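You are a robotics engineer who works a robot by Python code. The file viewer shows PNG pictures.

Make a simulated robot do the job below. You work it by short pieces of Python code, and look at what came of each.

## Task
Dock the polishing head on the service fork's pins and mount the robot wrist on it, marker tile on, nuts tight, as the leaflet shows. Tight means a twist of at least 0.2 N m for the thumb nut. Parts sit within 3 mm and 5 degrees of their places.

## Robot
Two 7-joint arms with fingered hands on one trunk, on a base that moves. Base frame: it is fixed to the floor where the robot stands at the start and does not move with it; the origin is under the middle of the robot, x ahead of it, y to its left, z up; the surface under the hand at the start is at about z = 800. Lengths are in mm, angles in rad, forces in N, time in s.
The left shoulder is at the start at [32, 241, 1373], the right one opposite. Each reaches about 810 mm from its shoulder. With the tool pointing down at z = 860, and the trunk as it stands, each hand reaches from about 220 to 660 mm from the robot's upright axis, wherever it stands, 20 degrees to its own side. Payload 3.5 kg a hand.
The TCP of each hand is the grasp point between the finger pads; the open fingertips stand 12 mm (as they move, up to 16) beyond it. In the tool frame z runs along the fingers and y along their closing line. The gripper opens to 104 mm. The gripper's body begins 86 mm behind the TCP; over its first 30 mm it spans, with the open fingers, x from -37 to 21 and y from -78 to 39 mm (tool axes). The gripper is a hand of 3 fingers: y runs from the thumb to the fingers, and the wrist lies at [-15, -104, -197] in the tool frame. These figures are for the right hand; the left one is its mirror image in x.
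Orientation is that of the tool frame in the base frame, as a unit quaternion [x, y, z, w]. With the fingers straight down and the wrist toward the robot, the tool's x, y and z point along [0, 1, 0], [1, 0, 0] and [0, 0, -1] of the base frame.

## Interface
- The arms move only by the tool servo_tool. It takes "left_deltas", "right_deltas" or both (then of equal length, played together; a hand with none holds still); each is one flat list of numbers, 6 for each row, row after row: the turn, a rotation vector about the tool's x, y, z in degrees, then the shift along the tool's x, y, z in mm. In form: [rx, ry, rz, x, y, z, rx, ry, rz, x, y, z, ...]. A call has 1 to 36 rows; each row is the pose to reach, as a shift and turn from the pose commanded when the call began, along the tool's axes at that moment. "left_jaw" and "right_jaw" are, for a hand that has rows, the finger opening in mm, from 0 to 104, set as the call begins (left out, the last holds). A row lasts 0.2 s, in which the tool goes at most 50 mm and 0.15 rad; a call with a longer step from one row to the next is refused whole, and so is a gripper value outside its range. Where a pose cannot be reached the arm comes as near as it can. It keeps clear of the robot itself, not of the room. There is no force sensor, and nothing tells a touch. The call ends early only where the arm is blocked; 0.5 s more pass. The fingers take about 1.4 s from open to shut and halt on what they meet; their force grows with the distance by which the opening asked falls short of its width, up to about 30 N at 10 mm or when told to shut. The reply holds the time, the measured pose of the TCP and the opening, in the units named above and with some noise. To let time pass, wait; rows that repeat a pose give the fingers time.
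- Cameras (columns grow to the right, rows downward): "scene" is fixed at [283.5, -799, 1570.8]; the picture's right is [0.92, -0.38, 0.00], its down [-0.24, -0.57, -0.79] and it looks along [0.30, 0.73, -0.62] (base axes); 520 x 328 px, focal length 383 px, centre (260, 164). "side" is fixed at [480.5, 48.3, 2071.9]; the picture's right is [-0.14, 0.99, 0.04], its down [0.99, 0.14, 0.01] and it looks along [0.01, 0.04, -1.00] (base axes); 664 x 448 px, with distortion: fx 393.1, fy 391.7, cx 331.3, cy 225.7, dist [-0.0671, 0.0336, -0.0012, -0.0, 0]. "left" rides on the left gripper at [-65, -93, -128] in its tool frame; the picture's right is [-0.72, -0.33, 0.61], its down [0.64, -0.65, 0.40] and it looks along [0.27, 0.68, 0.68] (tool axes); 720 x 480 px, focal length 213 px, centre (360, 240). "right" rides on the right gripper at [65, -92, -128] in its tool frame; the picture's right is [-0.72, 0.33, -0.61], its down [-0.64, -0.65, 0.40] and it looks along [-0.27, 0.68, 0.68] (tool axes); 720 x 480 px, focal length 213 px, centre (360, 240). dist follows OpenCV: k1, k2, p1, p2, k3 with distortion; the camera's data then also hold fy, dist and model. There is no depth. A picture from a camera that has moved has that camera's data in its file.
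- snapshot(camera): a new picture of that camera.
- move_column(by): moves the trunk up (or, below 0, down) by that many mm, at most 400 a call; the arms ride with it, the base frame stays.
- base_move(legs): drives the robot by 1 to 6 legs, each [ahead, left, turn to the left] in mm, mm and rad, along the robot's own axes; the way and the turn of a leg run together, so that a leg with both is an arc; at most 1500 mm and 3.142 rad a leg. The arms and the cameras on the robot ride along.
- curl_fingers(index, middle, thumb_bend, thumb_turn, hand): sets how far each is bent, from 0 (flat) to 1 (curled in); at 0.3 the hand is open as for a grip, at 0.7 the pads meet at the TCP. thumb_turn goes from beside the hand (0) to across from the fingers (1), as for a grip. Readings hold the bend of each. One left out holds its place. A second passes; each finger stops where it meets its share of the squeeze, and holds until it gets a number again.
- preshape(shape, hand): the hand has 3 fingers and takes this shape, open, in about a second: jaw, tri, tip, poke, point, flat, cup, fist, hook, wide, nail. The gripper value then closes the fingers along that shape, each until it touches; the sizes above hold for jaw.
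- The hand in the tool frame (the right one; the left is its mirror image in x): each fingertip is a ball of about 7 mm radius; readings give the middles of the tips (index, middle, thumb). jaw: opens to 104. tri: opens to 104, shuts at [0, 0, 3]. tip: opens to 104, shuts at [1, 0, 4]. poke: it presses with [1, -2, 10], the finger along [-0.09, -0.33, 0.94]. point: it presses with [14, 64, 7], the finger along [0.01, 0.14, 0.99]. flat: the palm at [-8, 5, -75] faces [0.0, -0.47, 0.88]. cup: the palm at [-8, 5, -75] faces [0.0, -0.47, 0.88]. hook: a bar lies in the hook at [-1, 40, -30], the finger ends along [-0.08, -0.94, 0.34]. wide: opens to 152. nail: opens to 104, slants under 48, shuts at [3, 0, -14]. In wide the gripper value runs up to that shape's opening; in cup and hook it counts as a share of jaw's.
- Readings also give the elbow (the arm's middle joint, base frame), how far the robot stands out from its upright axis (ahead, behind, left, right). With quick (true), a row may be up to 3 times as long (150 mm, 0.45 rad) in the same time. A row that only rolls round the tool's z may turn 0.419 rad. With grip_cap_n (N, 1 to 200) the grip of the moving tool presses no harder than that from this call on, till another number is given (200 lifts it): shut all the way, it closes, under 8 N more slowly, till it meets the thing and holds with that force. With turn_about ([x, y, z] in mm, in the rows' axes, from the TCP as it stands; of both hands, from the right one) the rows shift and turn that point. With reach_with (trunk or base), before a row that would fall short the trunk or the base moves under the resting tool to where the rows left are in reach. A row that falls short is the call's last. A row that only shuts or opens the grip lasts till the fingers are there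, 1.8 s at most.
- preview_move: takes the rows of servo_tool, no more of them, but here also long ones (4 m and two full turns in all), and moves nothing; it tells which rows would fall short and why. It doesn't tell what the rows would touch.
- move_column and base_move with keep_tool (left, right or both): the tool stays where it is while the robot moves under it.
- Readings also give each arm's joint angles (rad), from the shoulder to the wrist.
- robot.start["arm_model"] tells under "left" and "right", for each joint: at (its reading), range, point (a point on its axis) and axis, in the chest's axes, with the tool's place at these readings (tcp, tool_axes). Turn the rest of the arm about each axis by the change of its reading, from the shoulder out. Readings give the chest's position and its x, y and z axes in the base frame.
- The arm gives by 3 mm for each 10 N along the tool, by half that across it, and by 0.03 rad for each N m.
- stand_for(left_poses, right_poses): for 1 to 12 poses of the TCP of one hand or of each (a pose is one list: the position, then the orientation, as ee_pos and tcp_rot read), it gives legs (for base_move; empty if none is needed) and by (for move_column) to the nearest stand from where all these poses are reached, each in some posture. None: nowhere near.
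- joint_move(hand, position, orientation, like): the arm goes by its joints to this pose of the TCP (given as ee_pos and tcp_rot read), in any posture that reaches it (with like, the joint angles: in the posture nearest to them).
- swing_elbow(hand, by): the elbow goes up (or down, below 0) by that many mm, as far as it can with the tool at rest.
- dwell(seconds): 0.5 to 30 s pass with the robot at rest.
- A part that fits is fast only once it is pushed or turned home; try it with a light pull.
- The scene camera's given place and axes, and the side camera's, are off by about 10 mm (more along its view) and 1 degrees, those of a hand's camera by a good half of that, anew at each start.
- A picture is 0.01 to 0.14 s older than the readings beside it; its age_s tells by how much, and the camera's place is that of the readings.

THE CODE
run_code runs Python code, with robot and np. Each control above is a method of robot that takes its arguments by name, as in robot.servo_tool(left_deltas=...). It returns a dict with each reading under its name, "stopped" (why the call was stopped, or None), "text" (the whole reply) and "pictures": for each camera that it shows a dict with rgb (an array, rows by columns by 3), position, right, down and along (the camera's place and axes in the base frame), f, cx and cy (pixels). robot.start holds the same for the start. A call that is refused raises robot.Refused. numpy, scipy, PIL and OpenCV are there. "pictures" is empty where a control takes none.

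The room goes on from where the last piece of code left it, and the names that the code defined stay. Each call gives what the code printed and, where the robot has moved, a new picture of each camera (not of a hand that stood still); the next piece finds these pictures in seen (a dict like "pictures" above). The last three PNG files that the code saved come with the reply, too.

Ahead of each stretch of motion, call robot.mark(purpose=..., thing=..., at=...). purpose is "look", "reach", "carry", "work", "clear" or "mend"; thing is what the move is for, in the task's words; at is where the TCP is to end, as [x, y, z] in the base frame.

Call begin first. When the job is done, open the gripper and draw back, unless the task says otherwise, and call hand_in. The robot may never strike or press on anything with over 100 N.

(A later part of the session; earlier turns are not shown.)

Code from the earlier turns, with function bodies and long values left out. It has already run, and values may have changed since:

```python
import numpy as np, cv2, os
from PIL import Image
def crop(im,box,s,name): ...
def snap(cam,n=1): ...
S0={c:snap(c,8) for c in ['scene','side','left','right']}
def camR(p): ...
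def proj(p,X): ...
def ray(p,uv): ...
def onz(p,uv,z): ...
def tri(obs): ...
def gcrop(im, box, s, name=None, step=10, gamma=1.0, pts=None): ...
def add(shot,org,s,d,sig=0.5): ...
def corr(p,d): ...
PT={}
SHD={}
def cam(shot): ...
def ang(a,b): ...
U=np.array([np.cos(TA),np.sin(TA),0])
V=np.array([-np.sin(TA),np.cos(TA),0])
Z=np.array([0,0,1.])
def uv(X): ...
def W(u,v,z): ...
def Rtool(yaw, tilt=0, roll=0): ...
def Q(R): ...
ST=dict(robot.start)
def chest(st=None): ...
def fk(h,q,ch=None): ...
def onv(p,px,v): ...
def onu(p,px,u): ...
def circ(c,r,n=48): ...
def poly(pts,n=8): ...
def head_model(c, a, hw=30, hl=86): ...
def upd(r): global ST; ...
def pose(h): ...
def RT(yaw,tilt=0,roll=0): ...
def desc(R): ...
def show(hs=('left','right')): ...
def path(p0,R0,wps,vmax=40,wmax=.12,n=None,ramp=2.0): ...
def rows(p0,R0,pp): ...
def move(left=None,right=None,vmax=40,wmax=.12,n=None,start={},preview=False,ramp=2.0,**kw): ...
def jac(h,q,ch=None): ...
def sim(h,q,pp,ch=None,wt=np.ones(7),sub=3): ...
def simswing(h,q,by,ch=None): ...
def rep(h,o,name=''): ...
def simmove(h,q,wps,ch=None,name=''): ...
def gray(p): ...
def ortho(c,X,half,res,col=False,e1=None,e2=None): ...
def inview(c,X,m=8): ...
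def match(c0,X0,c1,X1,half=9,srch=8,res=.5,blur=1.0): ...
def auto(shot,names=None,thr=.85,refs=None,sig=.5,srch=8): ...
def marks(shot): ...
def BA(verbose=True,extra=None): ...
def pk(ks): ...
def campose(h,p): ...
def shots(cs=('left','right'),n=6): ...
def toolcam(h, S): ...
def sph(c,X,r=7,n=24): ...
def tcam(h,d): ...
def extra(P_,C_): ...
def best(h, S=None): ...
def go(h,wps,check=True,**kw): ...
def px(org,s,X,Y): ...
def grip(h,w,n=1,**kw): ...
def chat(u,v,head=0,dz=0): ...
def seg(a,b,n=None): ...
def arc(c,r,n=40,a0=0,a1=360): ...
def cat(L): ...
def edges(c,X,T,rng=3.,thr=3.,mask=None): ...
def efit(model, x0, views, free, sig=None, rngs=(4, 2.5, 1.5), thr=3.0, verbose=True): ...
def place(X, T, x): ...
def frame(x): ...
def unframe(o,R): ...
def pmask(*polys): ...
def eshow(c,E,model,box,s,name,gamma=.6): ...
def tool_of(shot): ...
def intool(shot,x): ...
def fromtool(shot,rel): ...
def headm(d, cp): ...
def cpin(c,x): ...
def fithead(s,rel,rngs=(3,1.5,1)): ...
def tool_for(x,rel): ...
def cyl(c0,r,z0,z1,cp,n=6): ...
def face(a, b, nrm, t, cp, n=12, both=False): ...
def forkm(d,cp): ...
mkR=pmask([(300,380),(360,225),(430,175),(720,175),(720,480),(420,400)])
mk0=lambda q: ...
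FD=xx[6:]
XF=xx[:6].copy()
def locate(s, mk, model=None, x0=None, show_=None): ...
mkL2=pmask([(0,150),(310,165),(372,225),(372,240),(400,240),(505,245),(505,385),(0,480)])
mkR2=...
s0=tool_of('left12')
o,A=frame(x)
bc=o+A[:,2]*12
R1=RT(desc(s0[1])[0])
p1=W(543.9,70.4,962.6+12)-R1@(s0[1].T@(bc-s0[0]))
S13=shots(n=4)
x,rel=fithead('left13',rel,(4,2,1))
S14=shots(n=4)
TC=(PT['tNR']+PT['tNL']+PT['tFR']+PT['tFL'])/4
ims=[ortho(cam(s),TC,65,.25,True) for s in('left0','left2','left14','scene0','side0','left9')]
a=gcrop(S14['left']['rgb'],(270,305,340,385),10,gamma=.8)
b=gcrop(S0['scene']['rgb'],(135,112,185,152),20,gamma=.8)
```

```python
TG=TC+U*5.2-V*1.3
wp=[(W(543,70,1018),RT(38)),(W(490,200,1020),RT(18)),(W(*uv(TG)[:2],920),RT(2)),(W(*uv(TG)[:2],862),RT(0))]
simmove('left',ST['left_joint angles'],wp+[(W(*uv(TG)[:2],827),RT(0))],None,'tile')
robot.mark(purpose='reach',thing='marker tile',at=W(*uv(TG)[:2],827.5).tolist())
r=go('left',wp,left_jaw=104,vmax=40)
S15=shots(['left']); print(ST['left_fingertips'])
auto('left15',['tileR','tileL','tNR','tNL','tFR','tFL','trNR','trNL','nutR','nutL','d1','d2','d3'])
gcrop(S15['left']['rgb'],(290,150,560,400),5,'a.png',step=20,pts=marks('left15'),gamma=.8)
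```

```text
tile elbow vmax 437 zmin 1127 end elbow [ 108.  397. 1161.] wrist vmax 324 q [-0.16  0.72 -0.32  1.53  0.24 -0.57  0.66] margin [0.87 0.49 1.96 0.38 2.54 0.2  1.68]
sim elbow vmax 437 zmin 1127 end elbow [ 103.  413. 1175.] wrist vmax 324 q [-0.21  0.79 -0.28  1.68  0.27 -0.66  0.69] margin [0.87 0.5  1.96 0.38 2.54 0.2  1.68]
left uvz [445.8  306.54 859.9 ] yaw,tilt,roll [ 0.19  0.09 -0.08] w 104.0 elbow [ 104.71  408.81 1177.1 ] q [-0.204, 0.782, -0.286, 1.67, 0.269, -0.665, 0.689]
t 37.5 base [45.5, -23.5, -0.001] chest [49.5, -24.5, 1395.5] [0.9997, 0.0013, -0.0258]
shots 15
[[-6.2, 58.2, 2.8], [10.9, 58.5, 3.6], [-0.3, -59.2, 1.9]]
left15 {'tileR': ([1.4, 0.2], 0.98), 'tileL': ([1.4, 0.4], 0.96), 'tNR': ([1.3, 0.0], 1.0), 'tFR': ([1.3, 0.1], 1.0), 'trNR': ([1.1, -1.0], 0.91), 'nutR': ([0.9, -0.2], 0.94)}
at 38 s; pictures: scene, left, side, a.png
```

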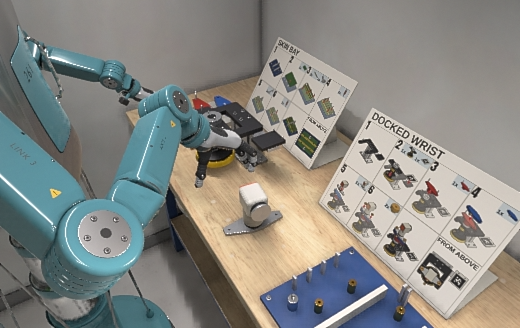

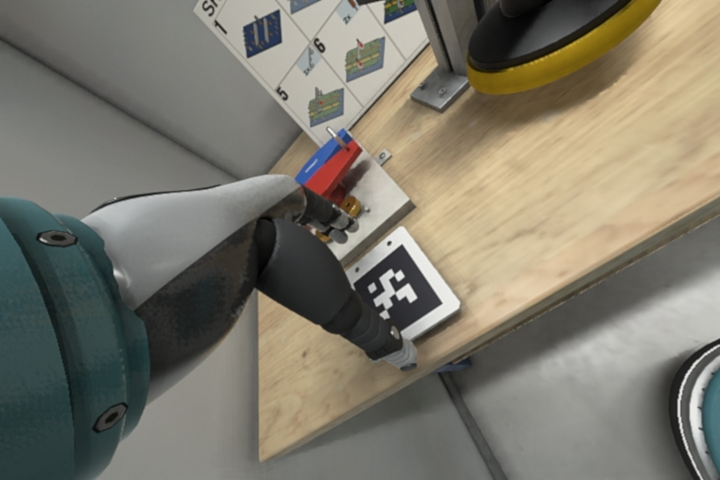

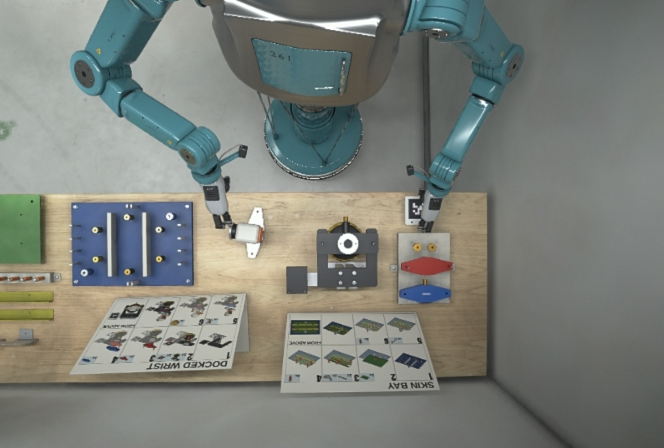

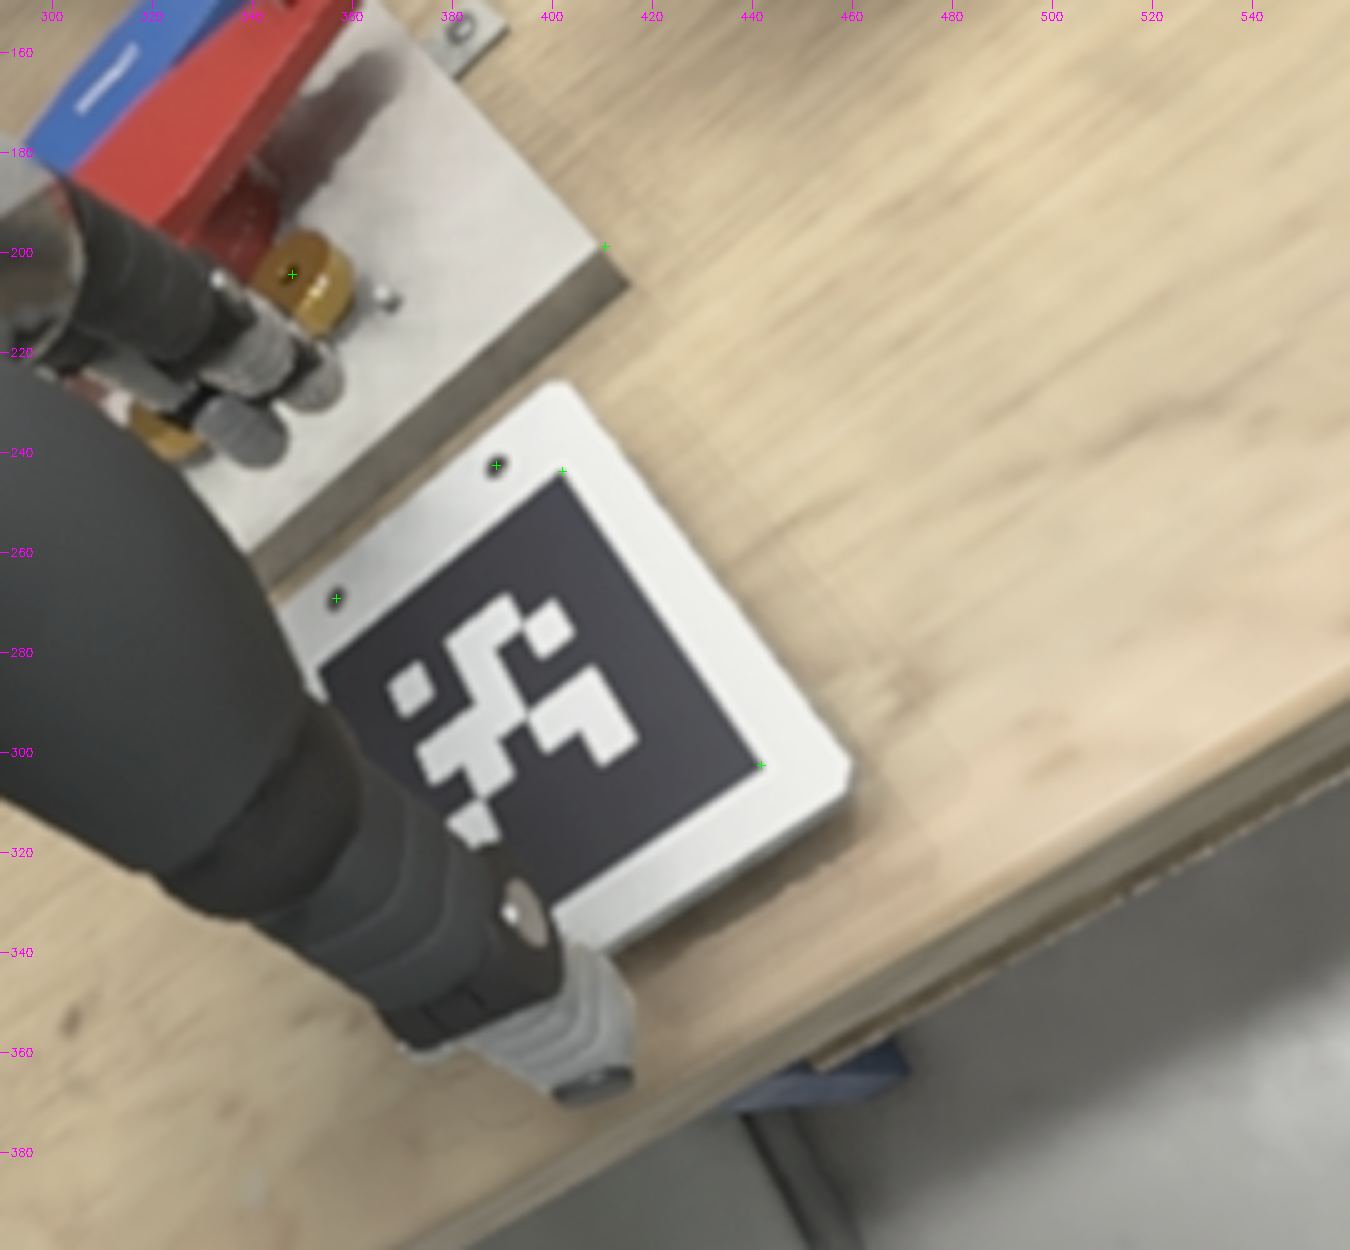

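```python
SD=BA(False,extra=extra)
PAT=np.array([[1,0,1,1,0],[0,0,1,0,1],[1,1,1,0,0],[0,1,0,1,1],[1,0,0,0,1]])
def tilem(d,cp):
    b,c,un,uf,hw,t,hu,hv,hr=d
    L=[seg([s*b,-b+2,0],[s*b,b-2,0],14) for s in(1,-1)]+[seg([-b+2,s*b,0],[b-2,s*b,0],14) for s in(1,-1)]
    Pd=np.pad(PAT,1)
    for i in range(6):
        for j in range(5):
            if Pd[i,j+1]!=Pd[i+1,j+1]: L.append(seg([(2.5-i)*c,(2.3-j)*c,0],[(2.5-i)*c,(1.7-j)*c,0],2))
            if Pd[j+1,i]!=Pd[j+1,i+1]: L.append(seg([(2.3-j)*c,(2.5-i)*c,0],[(1.7-j)*c,(2.5-i)*c,0],2))
    L+=[seg([un,-hw+6,0],[un,hw-6,0],12),seg([uf,-hw+6,0],[uf,hw-6,0],12),seg([un+6,hw,0],[uf-6,hw,0],12),seg([un+6,-hw,0],[uf-6,-hw,0],12),arc([hu,hv,0],hr,8),arc([hu,-hv,0],hr,8)]
    return cat(L)
TD=np.array([32.3,7.45,-41,51.5,43,6,43.2,22,2.7])
mkOpen=pmask([(0,150),(310,165),(362,220),(350,245),(335,245),(365,290),(420,340),(420,375),(0,480)])
vs=[(cam('left15'),mkOpen),(cam('left2'),mk0),(cam('left9'),mk0),(cam('left1'),mk0),(cam('side0'),mk0)]
xt,E=efit(lambda x,i:place(*tilem(x[6:],None),x),np.array([*uv(TC),0,0,0,*TD]),vs,[0,1,2,3,6,7,8,9,10,12,13,14],sig=[2,2,2,1]+[2]*8,rngs=(2,1.5,1))
TD=xt[6:]
x15,E=efit(lambda x,i:place(*tilem(TD,None),x),xt[:6],vs[:1],range(6),sig=[2,2,2,1,.3,.3],rngs=(2,1.2,1))
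print(intool('left15',x15)[0],uv(tool_of('left15')[0]),uv(best('left')[0]))
M=cat([tilem(TD,None),seg([TD[2],-37,-6],[TD[2],10,-6],8)])
eshow(vs[0][0],E[0],place(*M,x15),(335,215,475,350),10,'a.png',gamma=1)
```

```text
fit [440.92 310.31 827.31  -0.04   0.     0.    32.35   7.38 -41.01  51.44  43.14   6.    43.07  21.99   2.29] n [139, 189, 106, 192, 190] med px 0.16 sd [0.03 0.03 0.06 0.05 0.03 0.02 0.07 0.06 0.05 0.07 0.07 0.05]
fit [440.44 310.22 828.15   0.06  -0.01   0.2 ] n [137] med px 0.12 sd [0.18 0.09 0.36 0.1  0.2  0.21]
[ 1.37 -5.59 34.3 ] [446.1  308.91 862.44] [446.55 307.99 861.73]
at 38 s; pictures: a.png
```

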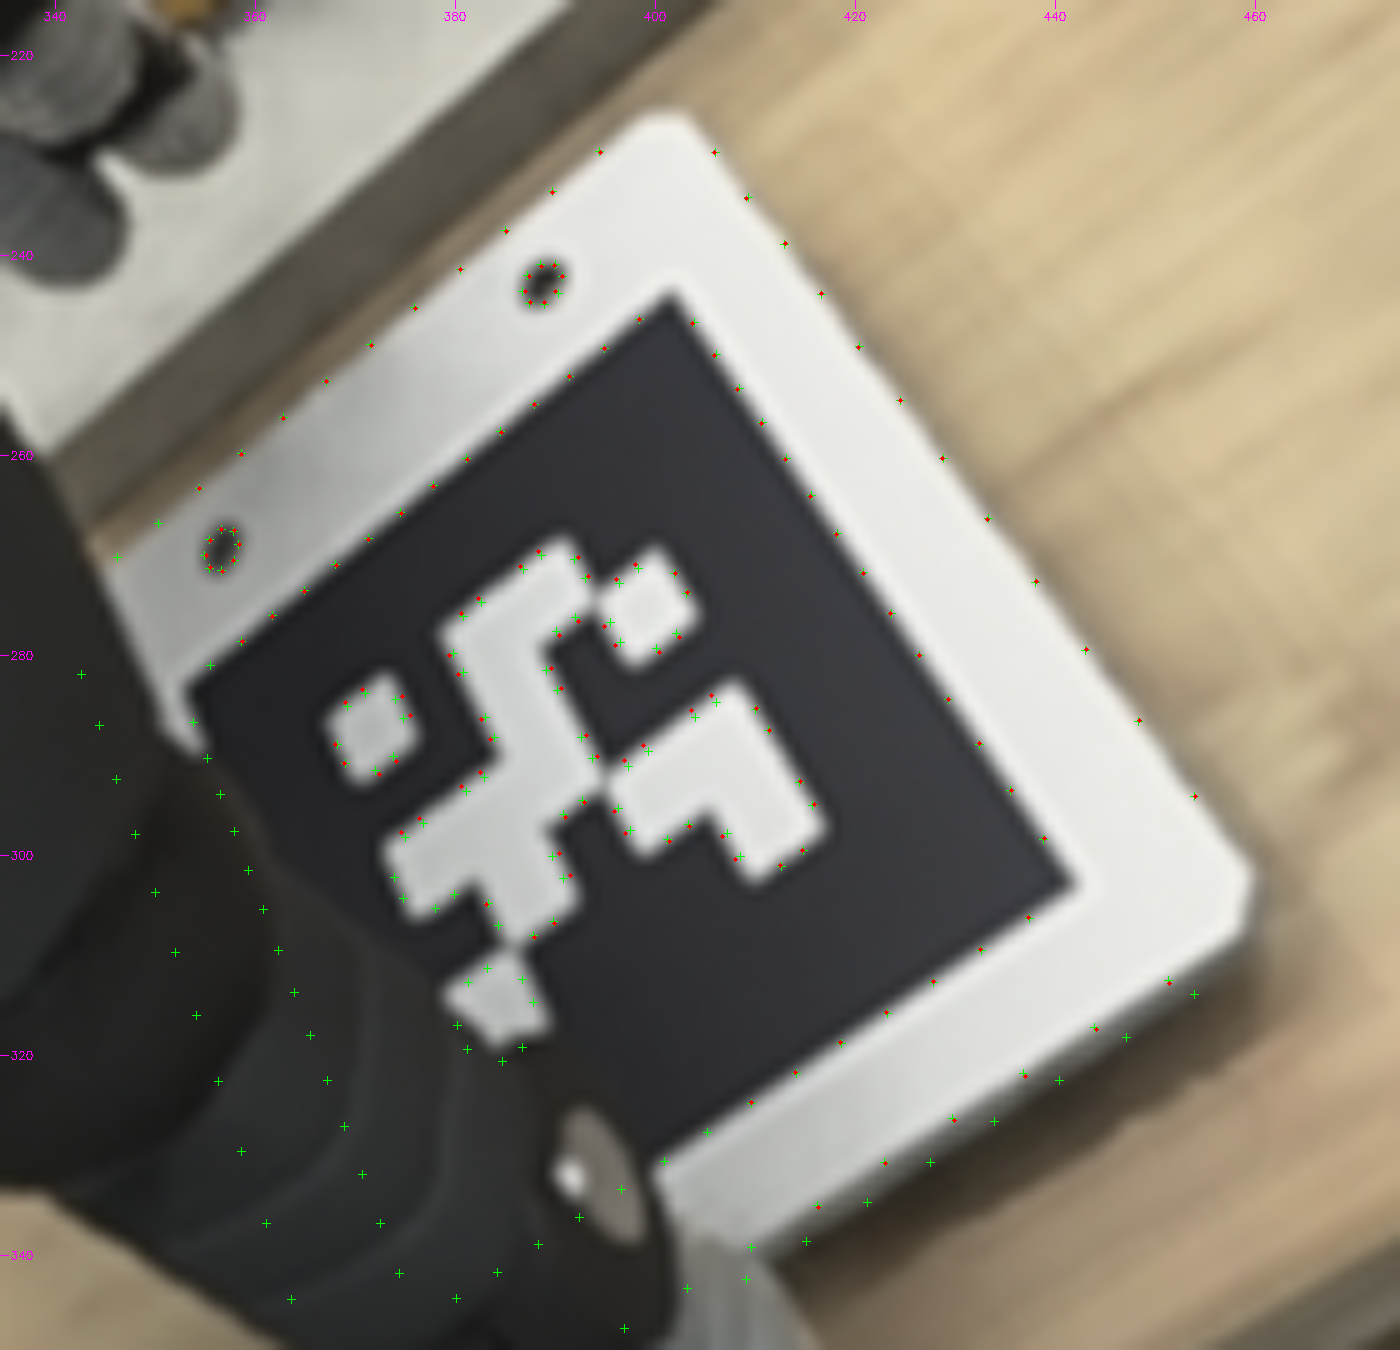

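```python
s0=tool_of('left15')
o,A=frame([440.8,310.25,827.5,0,0,0]); g=o+U*5.2-V*1.3+Z*0.2
r=move(left=[(g,RT(0))],vmax=12,start={'left':s0}); show(['left'])
r=grip('left',0,grip_cap_n=12)
S16=shots(['left'])
x16,E=efit(lambda x,i:place(*tilem(TD,None),x),xt[:6],[(cam('left16'),mkOpen)],range(6),sig=[3,3,3,2,3,3],rngs=(4,2,1)); relT=intool('left16',x16); print(relT[0])
eshow(cam('left16'),E[0],place(*tilem(TD,None),x16),(310,200,470,380),7,'a.png',gamma=1)
```

```text
left uvz [447.61 308.61 826.9 ] yaw,tilt,roll [-0.46 -0.1   0.24] w 104.0 elbow [ 108.98  397.5  1161.2 ] q [-0.159, 0.717, -0.326, 1.527, 0.234, -0.572, 0.654]
t 38.9 base [45.5, -23.5, -0.001] chest [49.5, -24.5, 1395.5] [0.9997, 0.0013, -0.0257]
width 90.0 [[-5.9, 49.1, 4.1], [11.2, 50.0, 4.0], [0.1, -52.7, 3.3]] [0.38, 0.37, 0.32, 0.98]
shots 16
fit [438.85 309.6  829.1   -0.18   0.12  -0.16] n [101] med px 0.11 sd [0.26 0.11 0.4  0.11 0.41 0.29]
[ 0.32 -7.89  0.39]
at 41 s; pictures: scene, left, side, a.png
```

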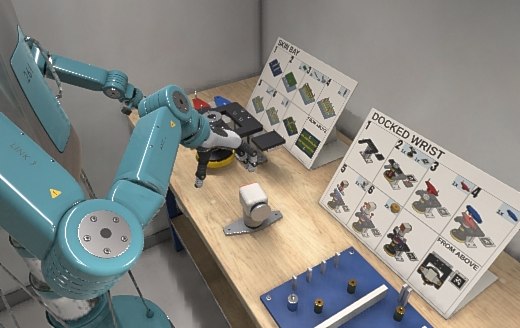

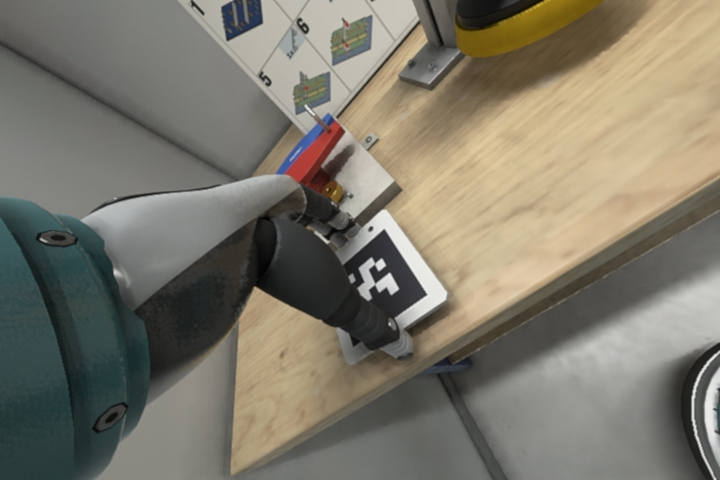

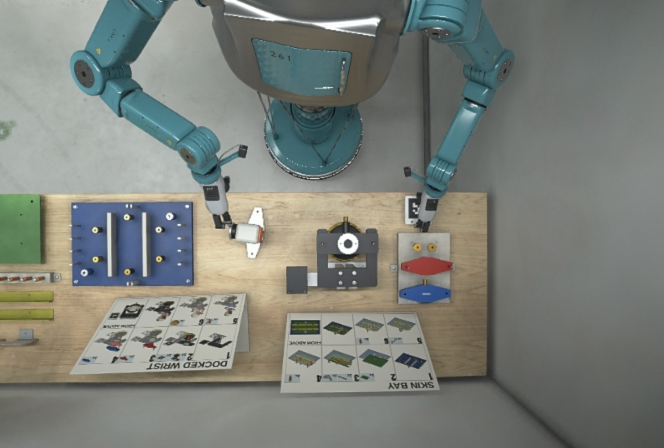

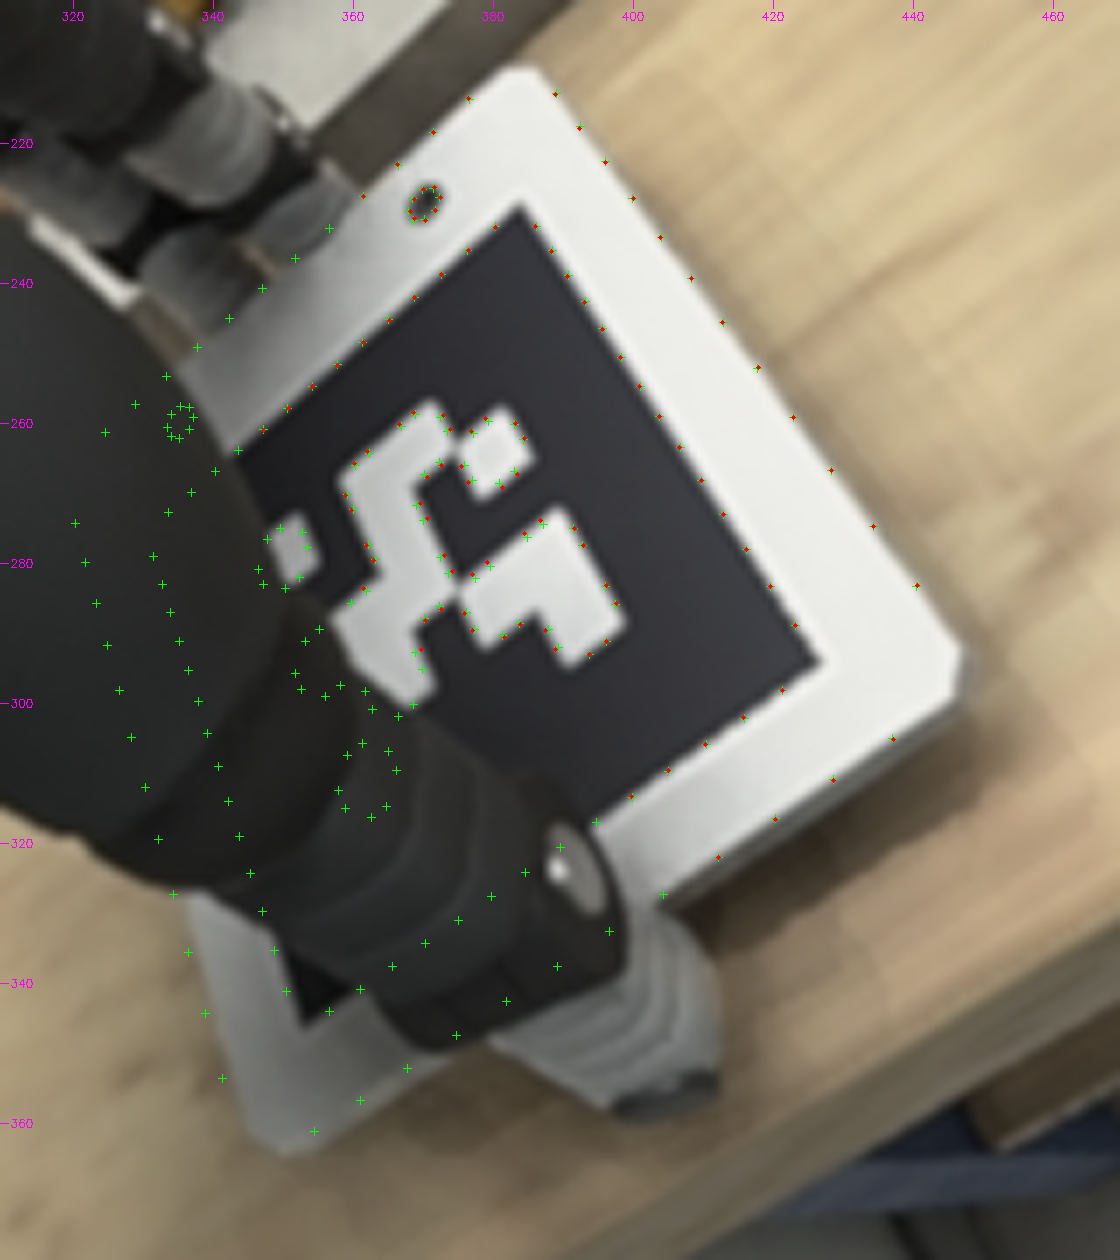

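```python
mkT=pmask([(0,150),(310,165),(345,205),(362,225),(350,243),(337,250),(353,285),(392,311),(402,329),(416,340),(416,362),(395,362),(375,353),(364,351),(352,335),(335,329),(300,320),(0,480)])
def fittile(s,rel,rngs=(4,2,1),name='a.png'):
    x,E=efit(lambda x,i:place(*tilem(TD,None),x),fromtool(s,rel),[(cam(s),mkT)],range(6),sig=[3,3,3,2,3,3],rngs=rngs); rel=intool(s,x); print(rel[0])
    eshow(cam(s),E[0],place(*tilem(TD,None),x),(310,200,470,380),6,name,gamma=1); return x,rel
x,relT=fittile('left16',relT)
robot.mark(purpose='carry',thing='marker tile',at=W(643,-74,954).tolist())
p,R=best('left')
r=go('left',[(p+Z*45,R)],vmax=18)
S17=shots(['left'])
x,relT=fittile('left17',relT,name='b.png')
```

```text
fit [439.44 309.77 828.07  -0.38  -0.27  -0.75] n [115] med px 0.12 sd [0.19 0.1  0.27 0.11 0.29 0.22]
[ 0.48 -7.31  1.41]
sim elbow vmax 418 zmin 1165 end elbow [ 103.  418. 1181.] wrist vmax 324 q [-0.22  0.81 -0.27  1.72  0.28 -0.69  0.69] margin [0.93 1.14 2.25 0.8  2.58 1.31 2.31]
left uvz [447.27 309.06 871.4 ] yaw,tilt,roll [-0.3  -0.18  0.31] w 90.5 elbow [ 104.45  419.14 1179.2 ] q [-0.215, 0.813, -0.286, 1.712, 0.269, -0.686, 0.709]
t 41.9 base [45.5, -23.5, -0.001] chest [48.8, -25.5, 1395.2] [0.9997, 0.0013, -0.0259]
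shots 17
fit [439.02 311.11 870.41  -0.4    0.1   -1.43] n [116] med px 0.14 sd [0.21 0.11 0.3  0.12 0.32 0.25]
[ 0.57 -7.14  2.29]
at 42 s; pictures: scene, left, side, a.png, b.png
```

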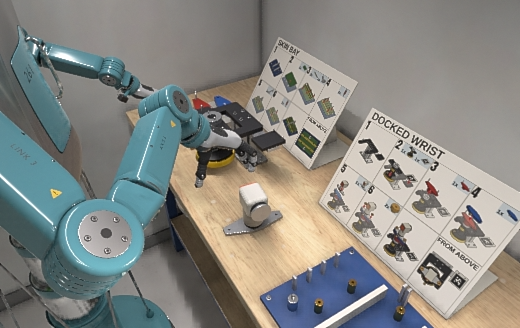

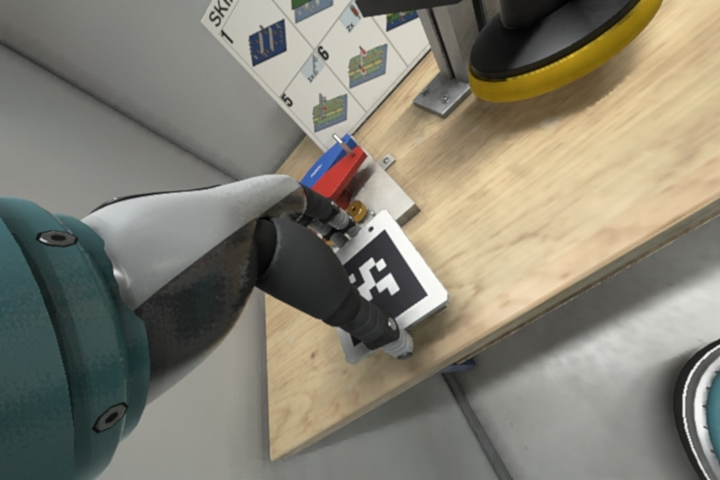

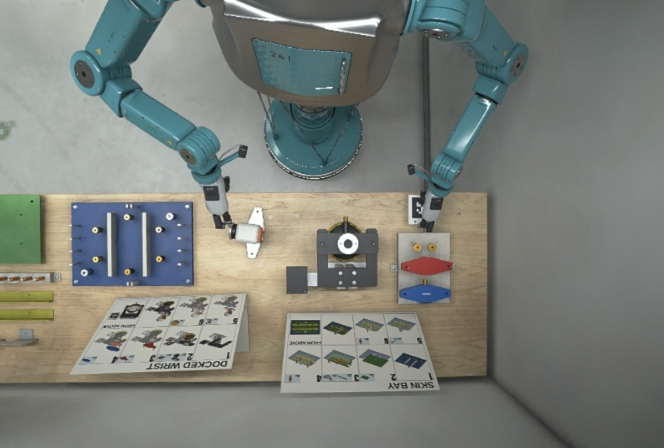

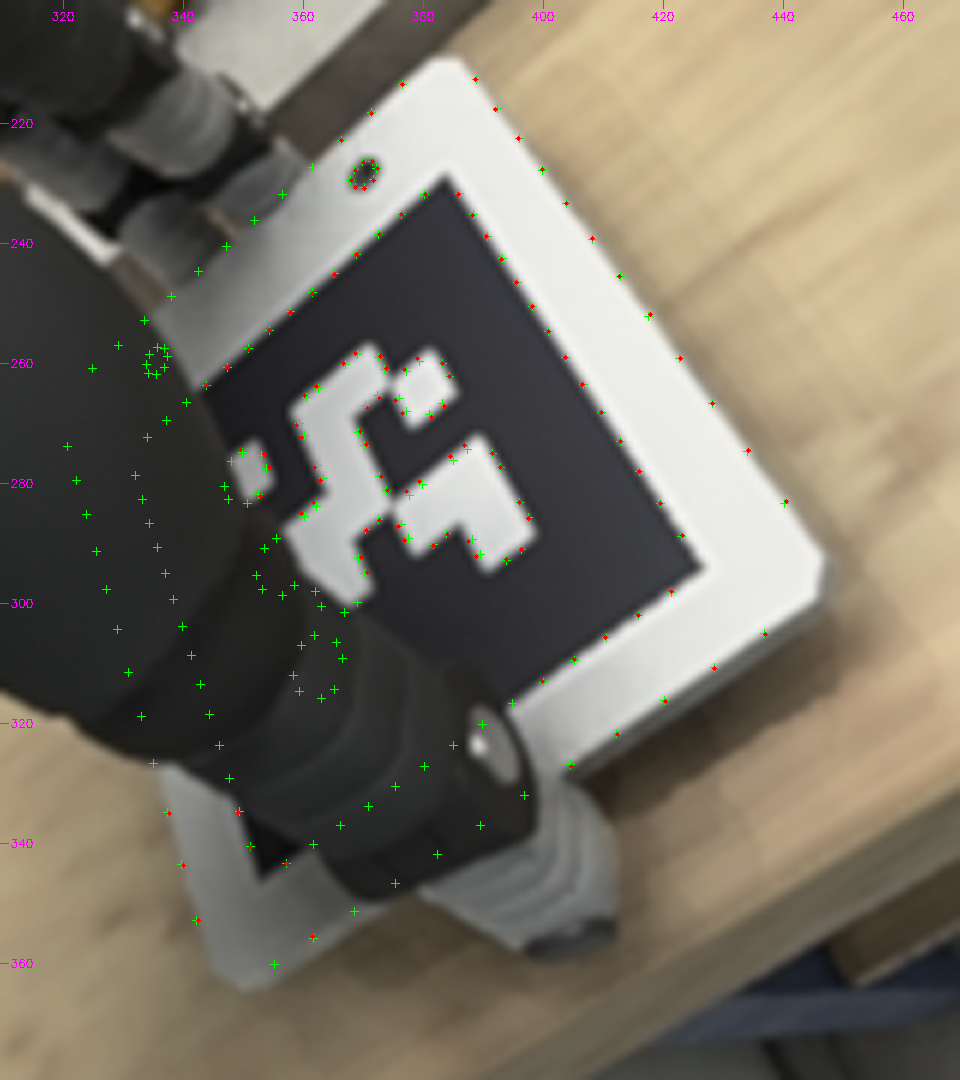

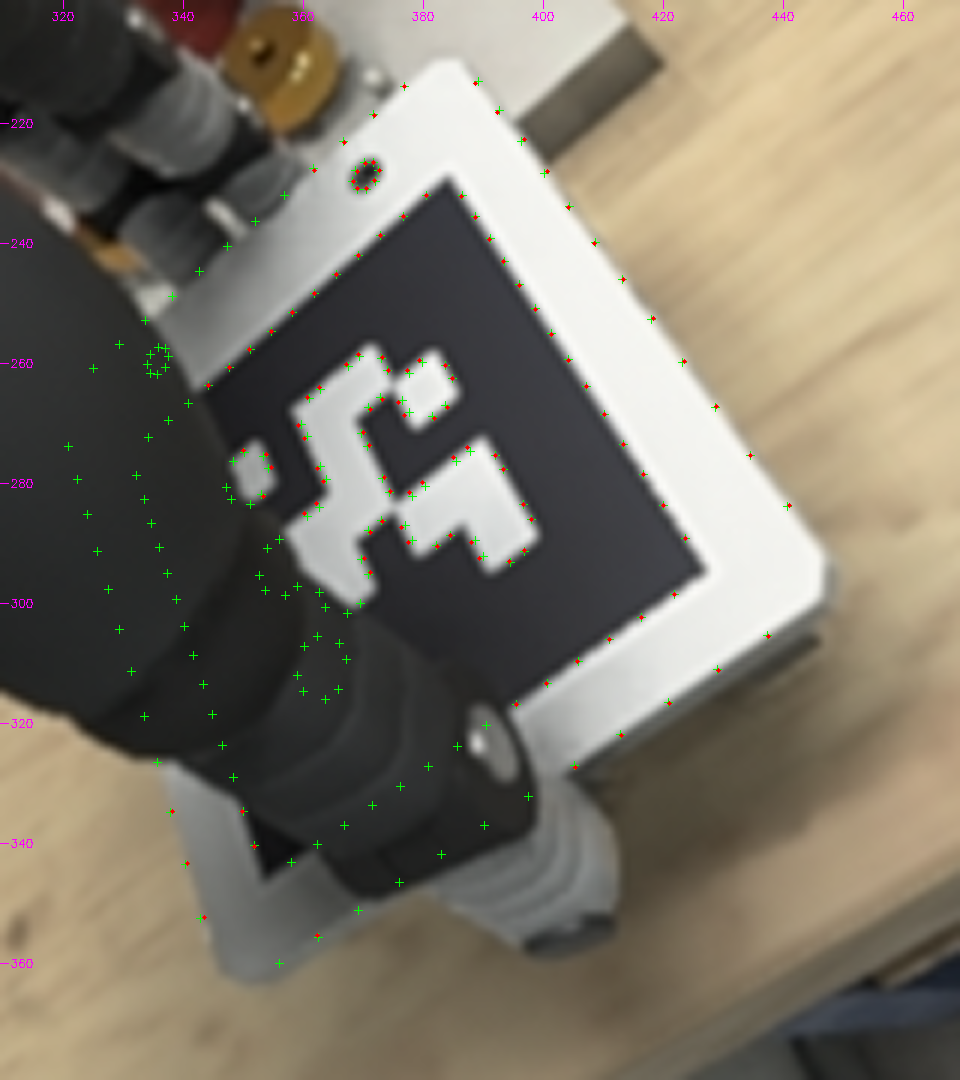

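```python
SPc=(PT['spL']+PT['spR'])/2; print(uv(SPc))
XT=np.array([uv(SPc)[0]-TD[6],uv(SPc)[1],0,0.06,0,0])
def at(x,z): y=np.array(x,float); y[2]=z; return y
wp=[(W(455,295,960),RT(0)),(W(500,190,1025),RT(0)),(W(605,-10,1022),RT(0)),tool_for(at(XT,978),relT)]
r=go('left',wp,vmax=38)
S18=shots()
mkT2=pmask([(0,150),(310,165),(345,205),(385,200),(460,295),(420,365),(340,375),(0,480)])
mkR3=pmask([(300,380),(360,225),(430,175),(720,175),(720,480),(420,400)],[(0,0),(150,0),(212,85),(212,100),(165,108),(125,80),(0,80)])
x,relT=fittile('left18',relT,name='b.png')
gcrop(S18['right']['rgb'],(200,30,360,170),8,'a.png',step=20,gamma=.7)
gcrop(S18['left']['rgb'],(150,100,560,480),3,'c.png',step=20,gamma=.7)
```

```text
[681.29 -73.72 957.96]
sim elbow vmax 445 zmin 1151 end elbow [ 329.  111. 1222.] wrist vmax 324 q [ 0.9  -0.13 -0.75  0.73  0.02 -1.07  0.85] margin [0.91 0.27 1.82 0.41 2.46 0.55 2.15]
left uvz [645.77 -74.1  978.1 ] yaw,tilt,roll [0.28 1.2  0.33] w 88.4 elbow [ 335.89  120.83 1228.1 ] q [0.941, -0.101, -0.88, 0.723, 0.126, -1.059, 0.915]
t 45.8 base [45.5, -23.5, -0.001] chest [49.9, -25.4, 1395.0] [0.9997, 0.0014, -0.0256]
shots 18
fit [638.33 -72.71 979.3    0.16  -0.18   0.86] n [115] med px 0.12 sd [0.16 0.1  0.26 0.11 0.28 0.21]
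[ 0.97 -7.47  1.76]
at 46 s; pictures: scene, left, side, b.png, a.png, c.png
```

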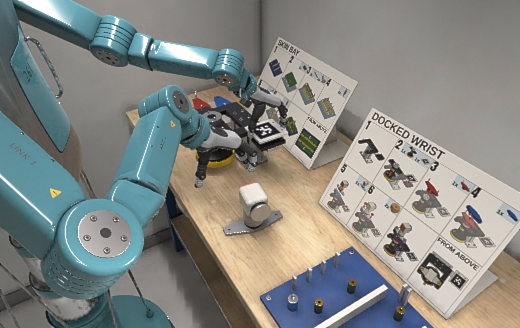

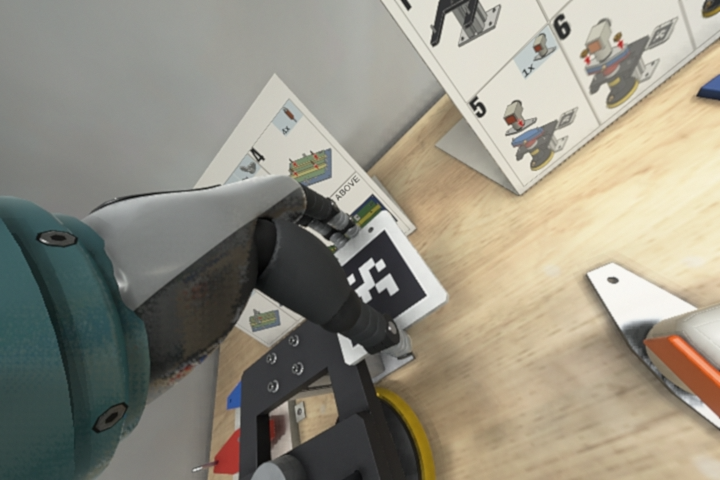

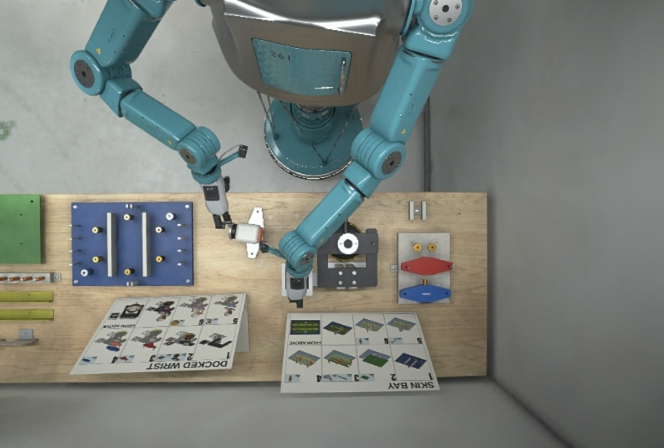

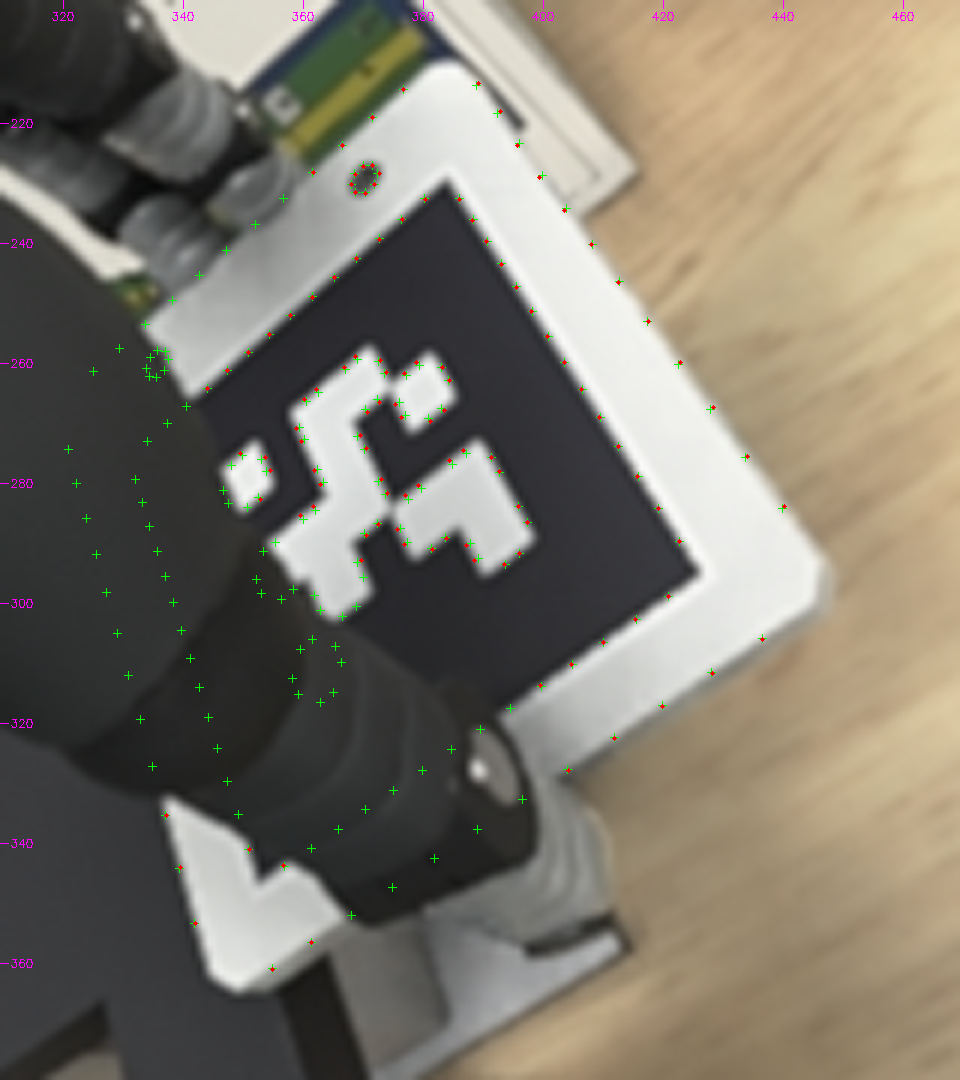

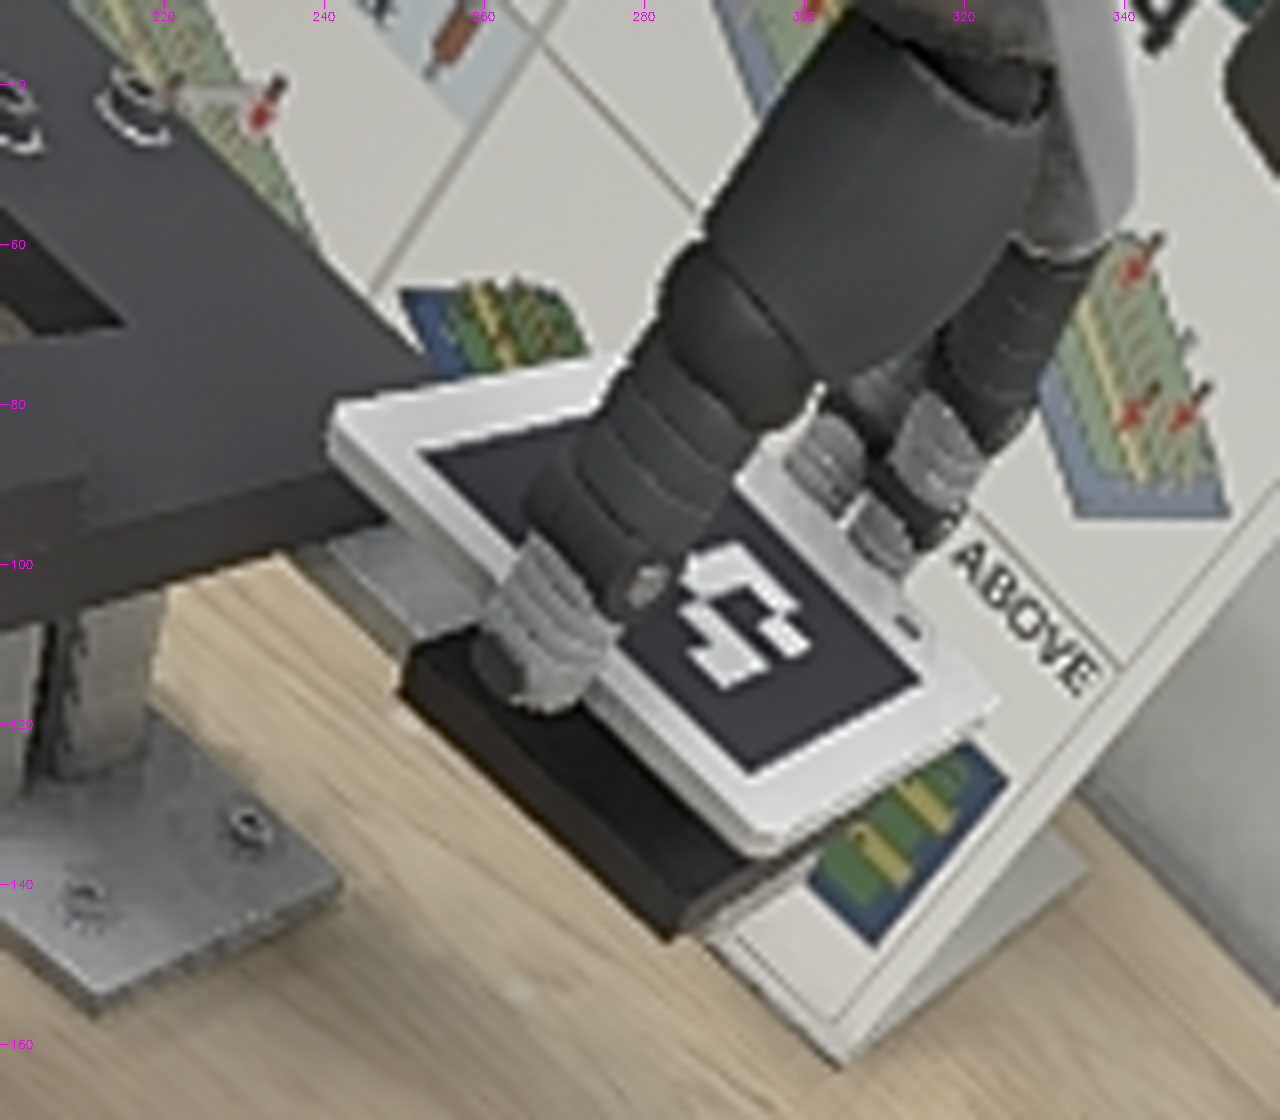

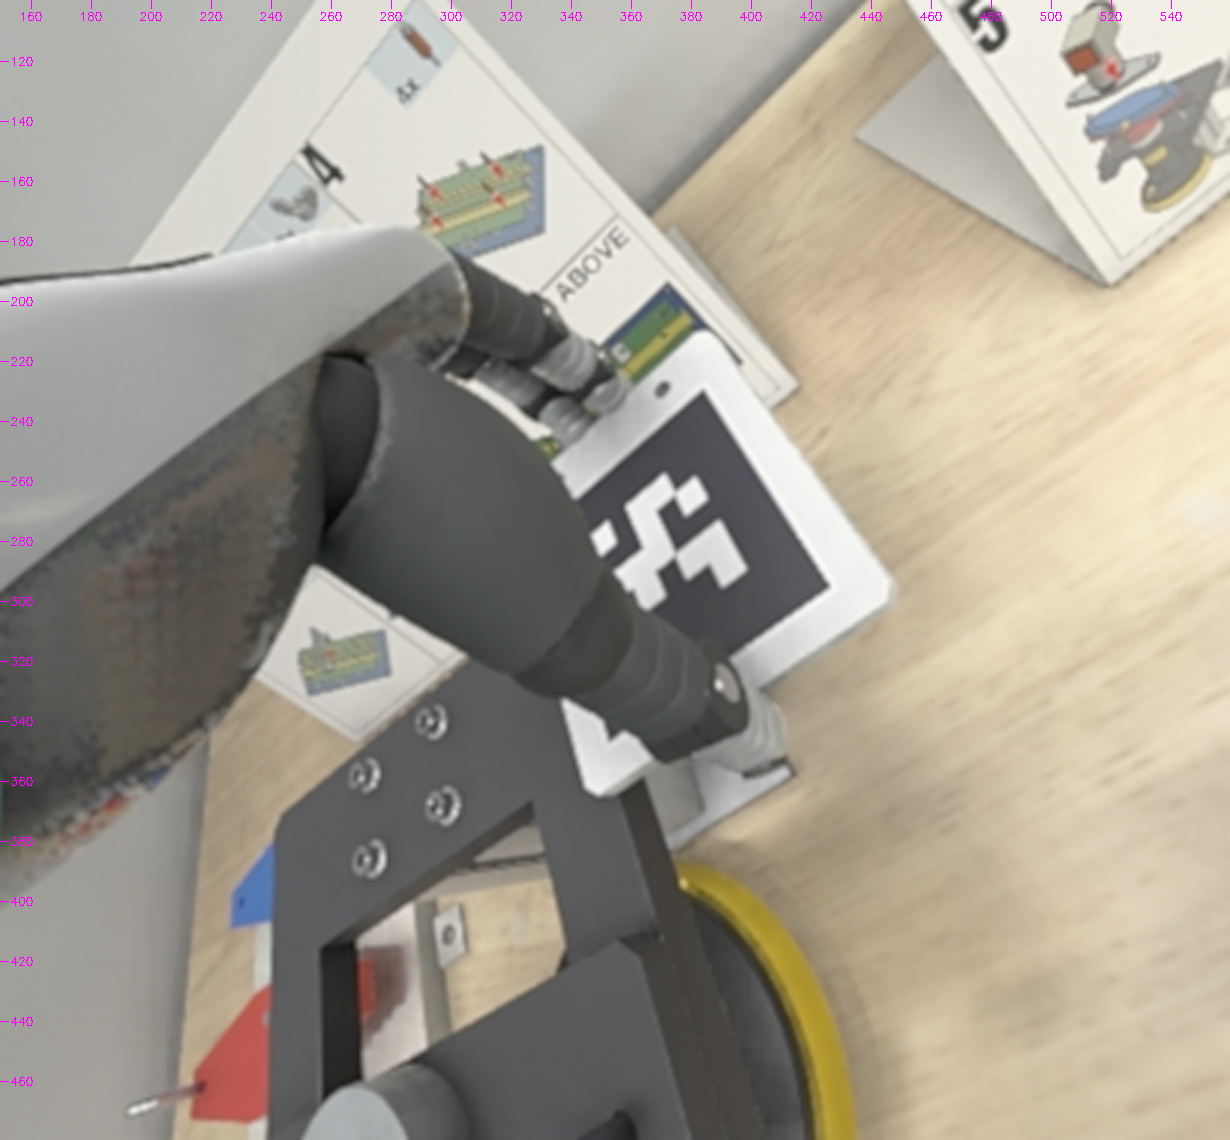

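```python
for s in ['left10','left11','left12','left13','left14']: locate(s,mkL2)
locate('right10',mkR); locate('right11',mkR2); SHD['right18']=SHD['right11'].copy()
def spm(x,cp):
    pr=x[4]; L=[]
    for c in((x[0],x[1]),(x[2],x[3])):
        L.append(cyl(c,pr,FD[12]+2,FD[12]+9,cp,6))
        a=np.degrees(np.arctan2(cp[1]-c[1],cp[0]-c[0])); L.append(arc([*c,FD[12]],pr,6,a-60,a+60))
    return cat(L)
ss=['left10','left11','left12','left13','left14','right10']
vs=[(cam(s),mk0) for s in ss]; cps=[cpin(v[0],XF) for v in vs]
a,b=uv(PT['spL'])-XF[:3],uv(PT['spR'])-XF[:3]
xs,E=efit(lambda x,i:place(*spm(x,cps[i]),XF),[a[0],a[1],b[0],b[1],2.2],vs,range(5),rngs=(2,1.2,1))
SPs=place(np.array([[xs[0],xs[1],0],[xs[2],xs[3],0]]),np.eye(3),XF)[0]; print(uv(SPs[0]),uv(SPs[1]))
a=eshow(vs[1][0],E[1],place(*spm(xs,cps[1]),XF),(555,95,695,155),10,None); b=eshow(vs[5][0],E[5],place(*spm(xs,cps[5]),XF),(240,85,380,145),10,None)
Image.fromarray(np.vstack([a,b])).save('a.png')
mkF=pmask([(0,150),(310,165),(345,205),(385,200),(460,295),(420,365),(345,372),(330,335),(300,322),(250,295),(232,335),(0,480)],[(345,412),(372,415),(395,480),(240,480)])
locate('left18',mkF,show_=((210,290,450,480),5,'b.png'))
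mkRT=pmask([(262,100),(280,70),(300,20),(340,20),(320,100),(310,102),(297,84),(290,92),(277,108),(270,121),(256,115)])
x18,E=efit(lambda x,i:place(*tilem(TD,None),x),fromtool('left18',relT),[(cam('left18'),mkT),(cam('right18'),mkRT)],range(6),sig=[3,3,3,2,3,3],rngs=(2,1.2,1))
for v in[(cam('left18'),mkT)]: efit(lambda x,i:place(*tilem(TD,None),x),x18,[v],range(6),sig=[3,3,3,2,3,3],rngs=(2,1.2,1))
eshow(cam('right18'),E[1],place(*cat([tilem(TD,None),seg([TD[2],-37,-6],[TD[2],37,-6],12)]),x18),(230,60,340,150),10,'c.png',gamma=1)
```

```text
locate left10 [ 0.04  0.04 -0.11] [0.62 1.11 1.1 ] n 153 med 0.14961202082171393
locate left11 [ 0.09 -0.02 -0.21] [ 0.   -0.09  0.31] n 106 med 0.11780316611781083
locate left12 [-0.06  0.07 -0.18] [0.38 0.45 0.87] n 105 med 0.11207233992322423
locate left13 [-0.01 -0.11 -0.19] [ 0.05 -0.05  1.39] n 90 med 0.07657922333928847
locate left14 [-0.01 -0.05 -0.17] [-0.39 -0.44  0.4 ] n 93 med 0.09193713378925118
locate right10 [-0.   -0.01  0.11] [-0.2  -0.76  0.14] n 133 med 0.15397336928714506
locate right11 [-0.02  0.08  0.03] [-0.58 -1.32 -0.18] n 94 med 0.13079367860014587
fit [ 138.82 -122.55  138.83 -166.87    2.52] n [32, 32, 32, 31, 31, 36] med px 0.16 sd [0.07 0.03 0.06 0.03 0.02]
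[682.81 -52.04 950.62] [682.86 -96.36 950.62]
locate left18 [-0.08  0.02  0.1 ] [-0.79  0.66  0.25] n 62 med 0.11872561421517563
fit [637.43 -71.72 980.66   0.21  -0.13   1.42] n [110, 125] med px 0.24 sd [0.09 0.05 0.11 0.1  0.15 0.11]
fit [638.12 -71.51 979.32   0.13  -0.12   0.97] n [115] med px 0.12 sd [0.16 0.1  0.26 0.11 0.28 0.21]
at 46 s; pictures: a.png, b.png, c.png
```

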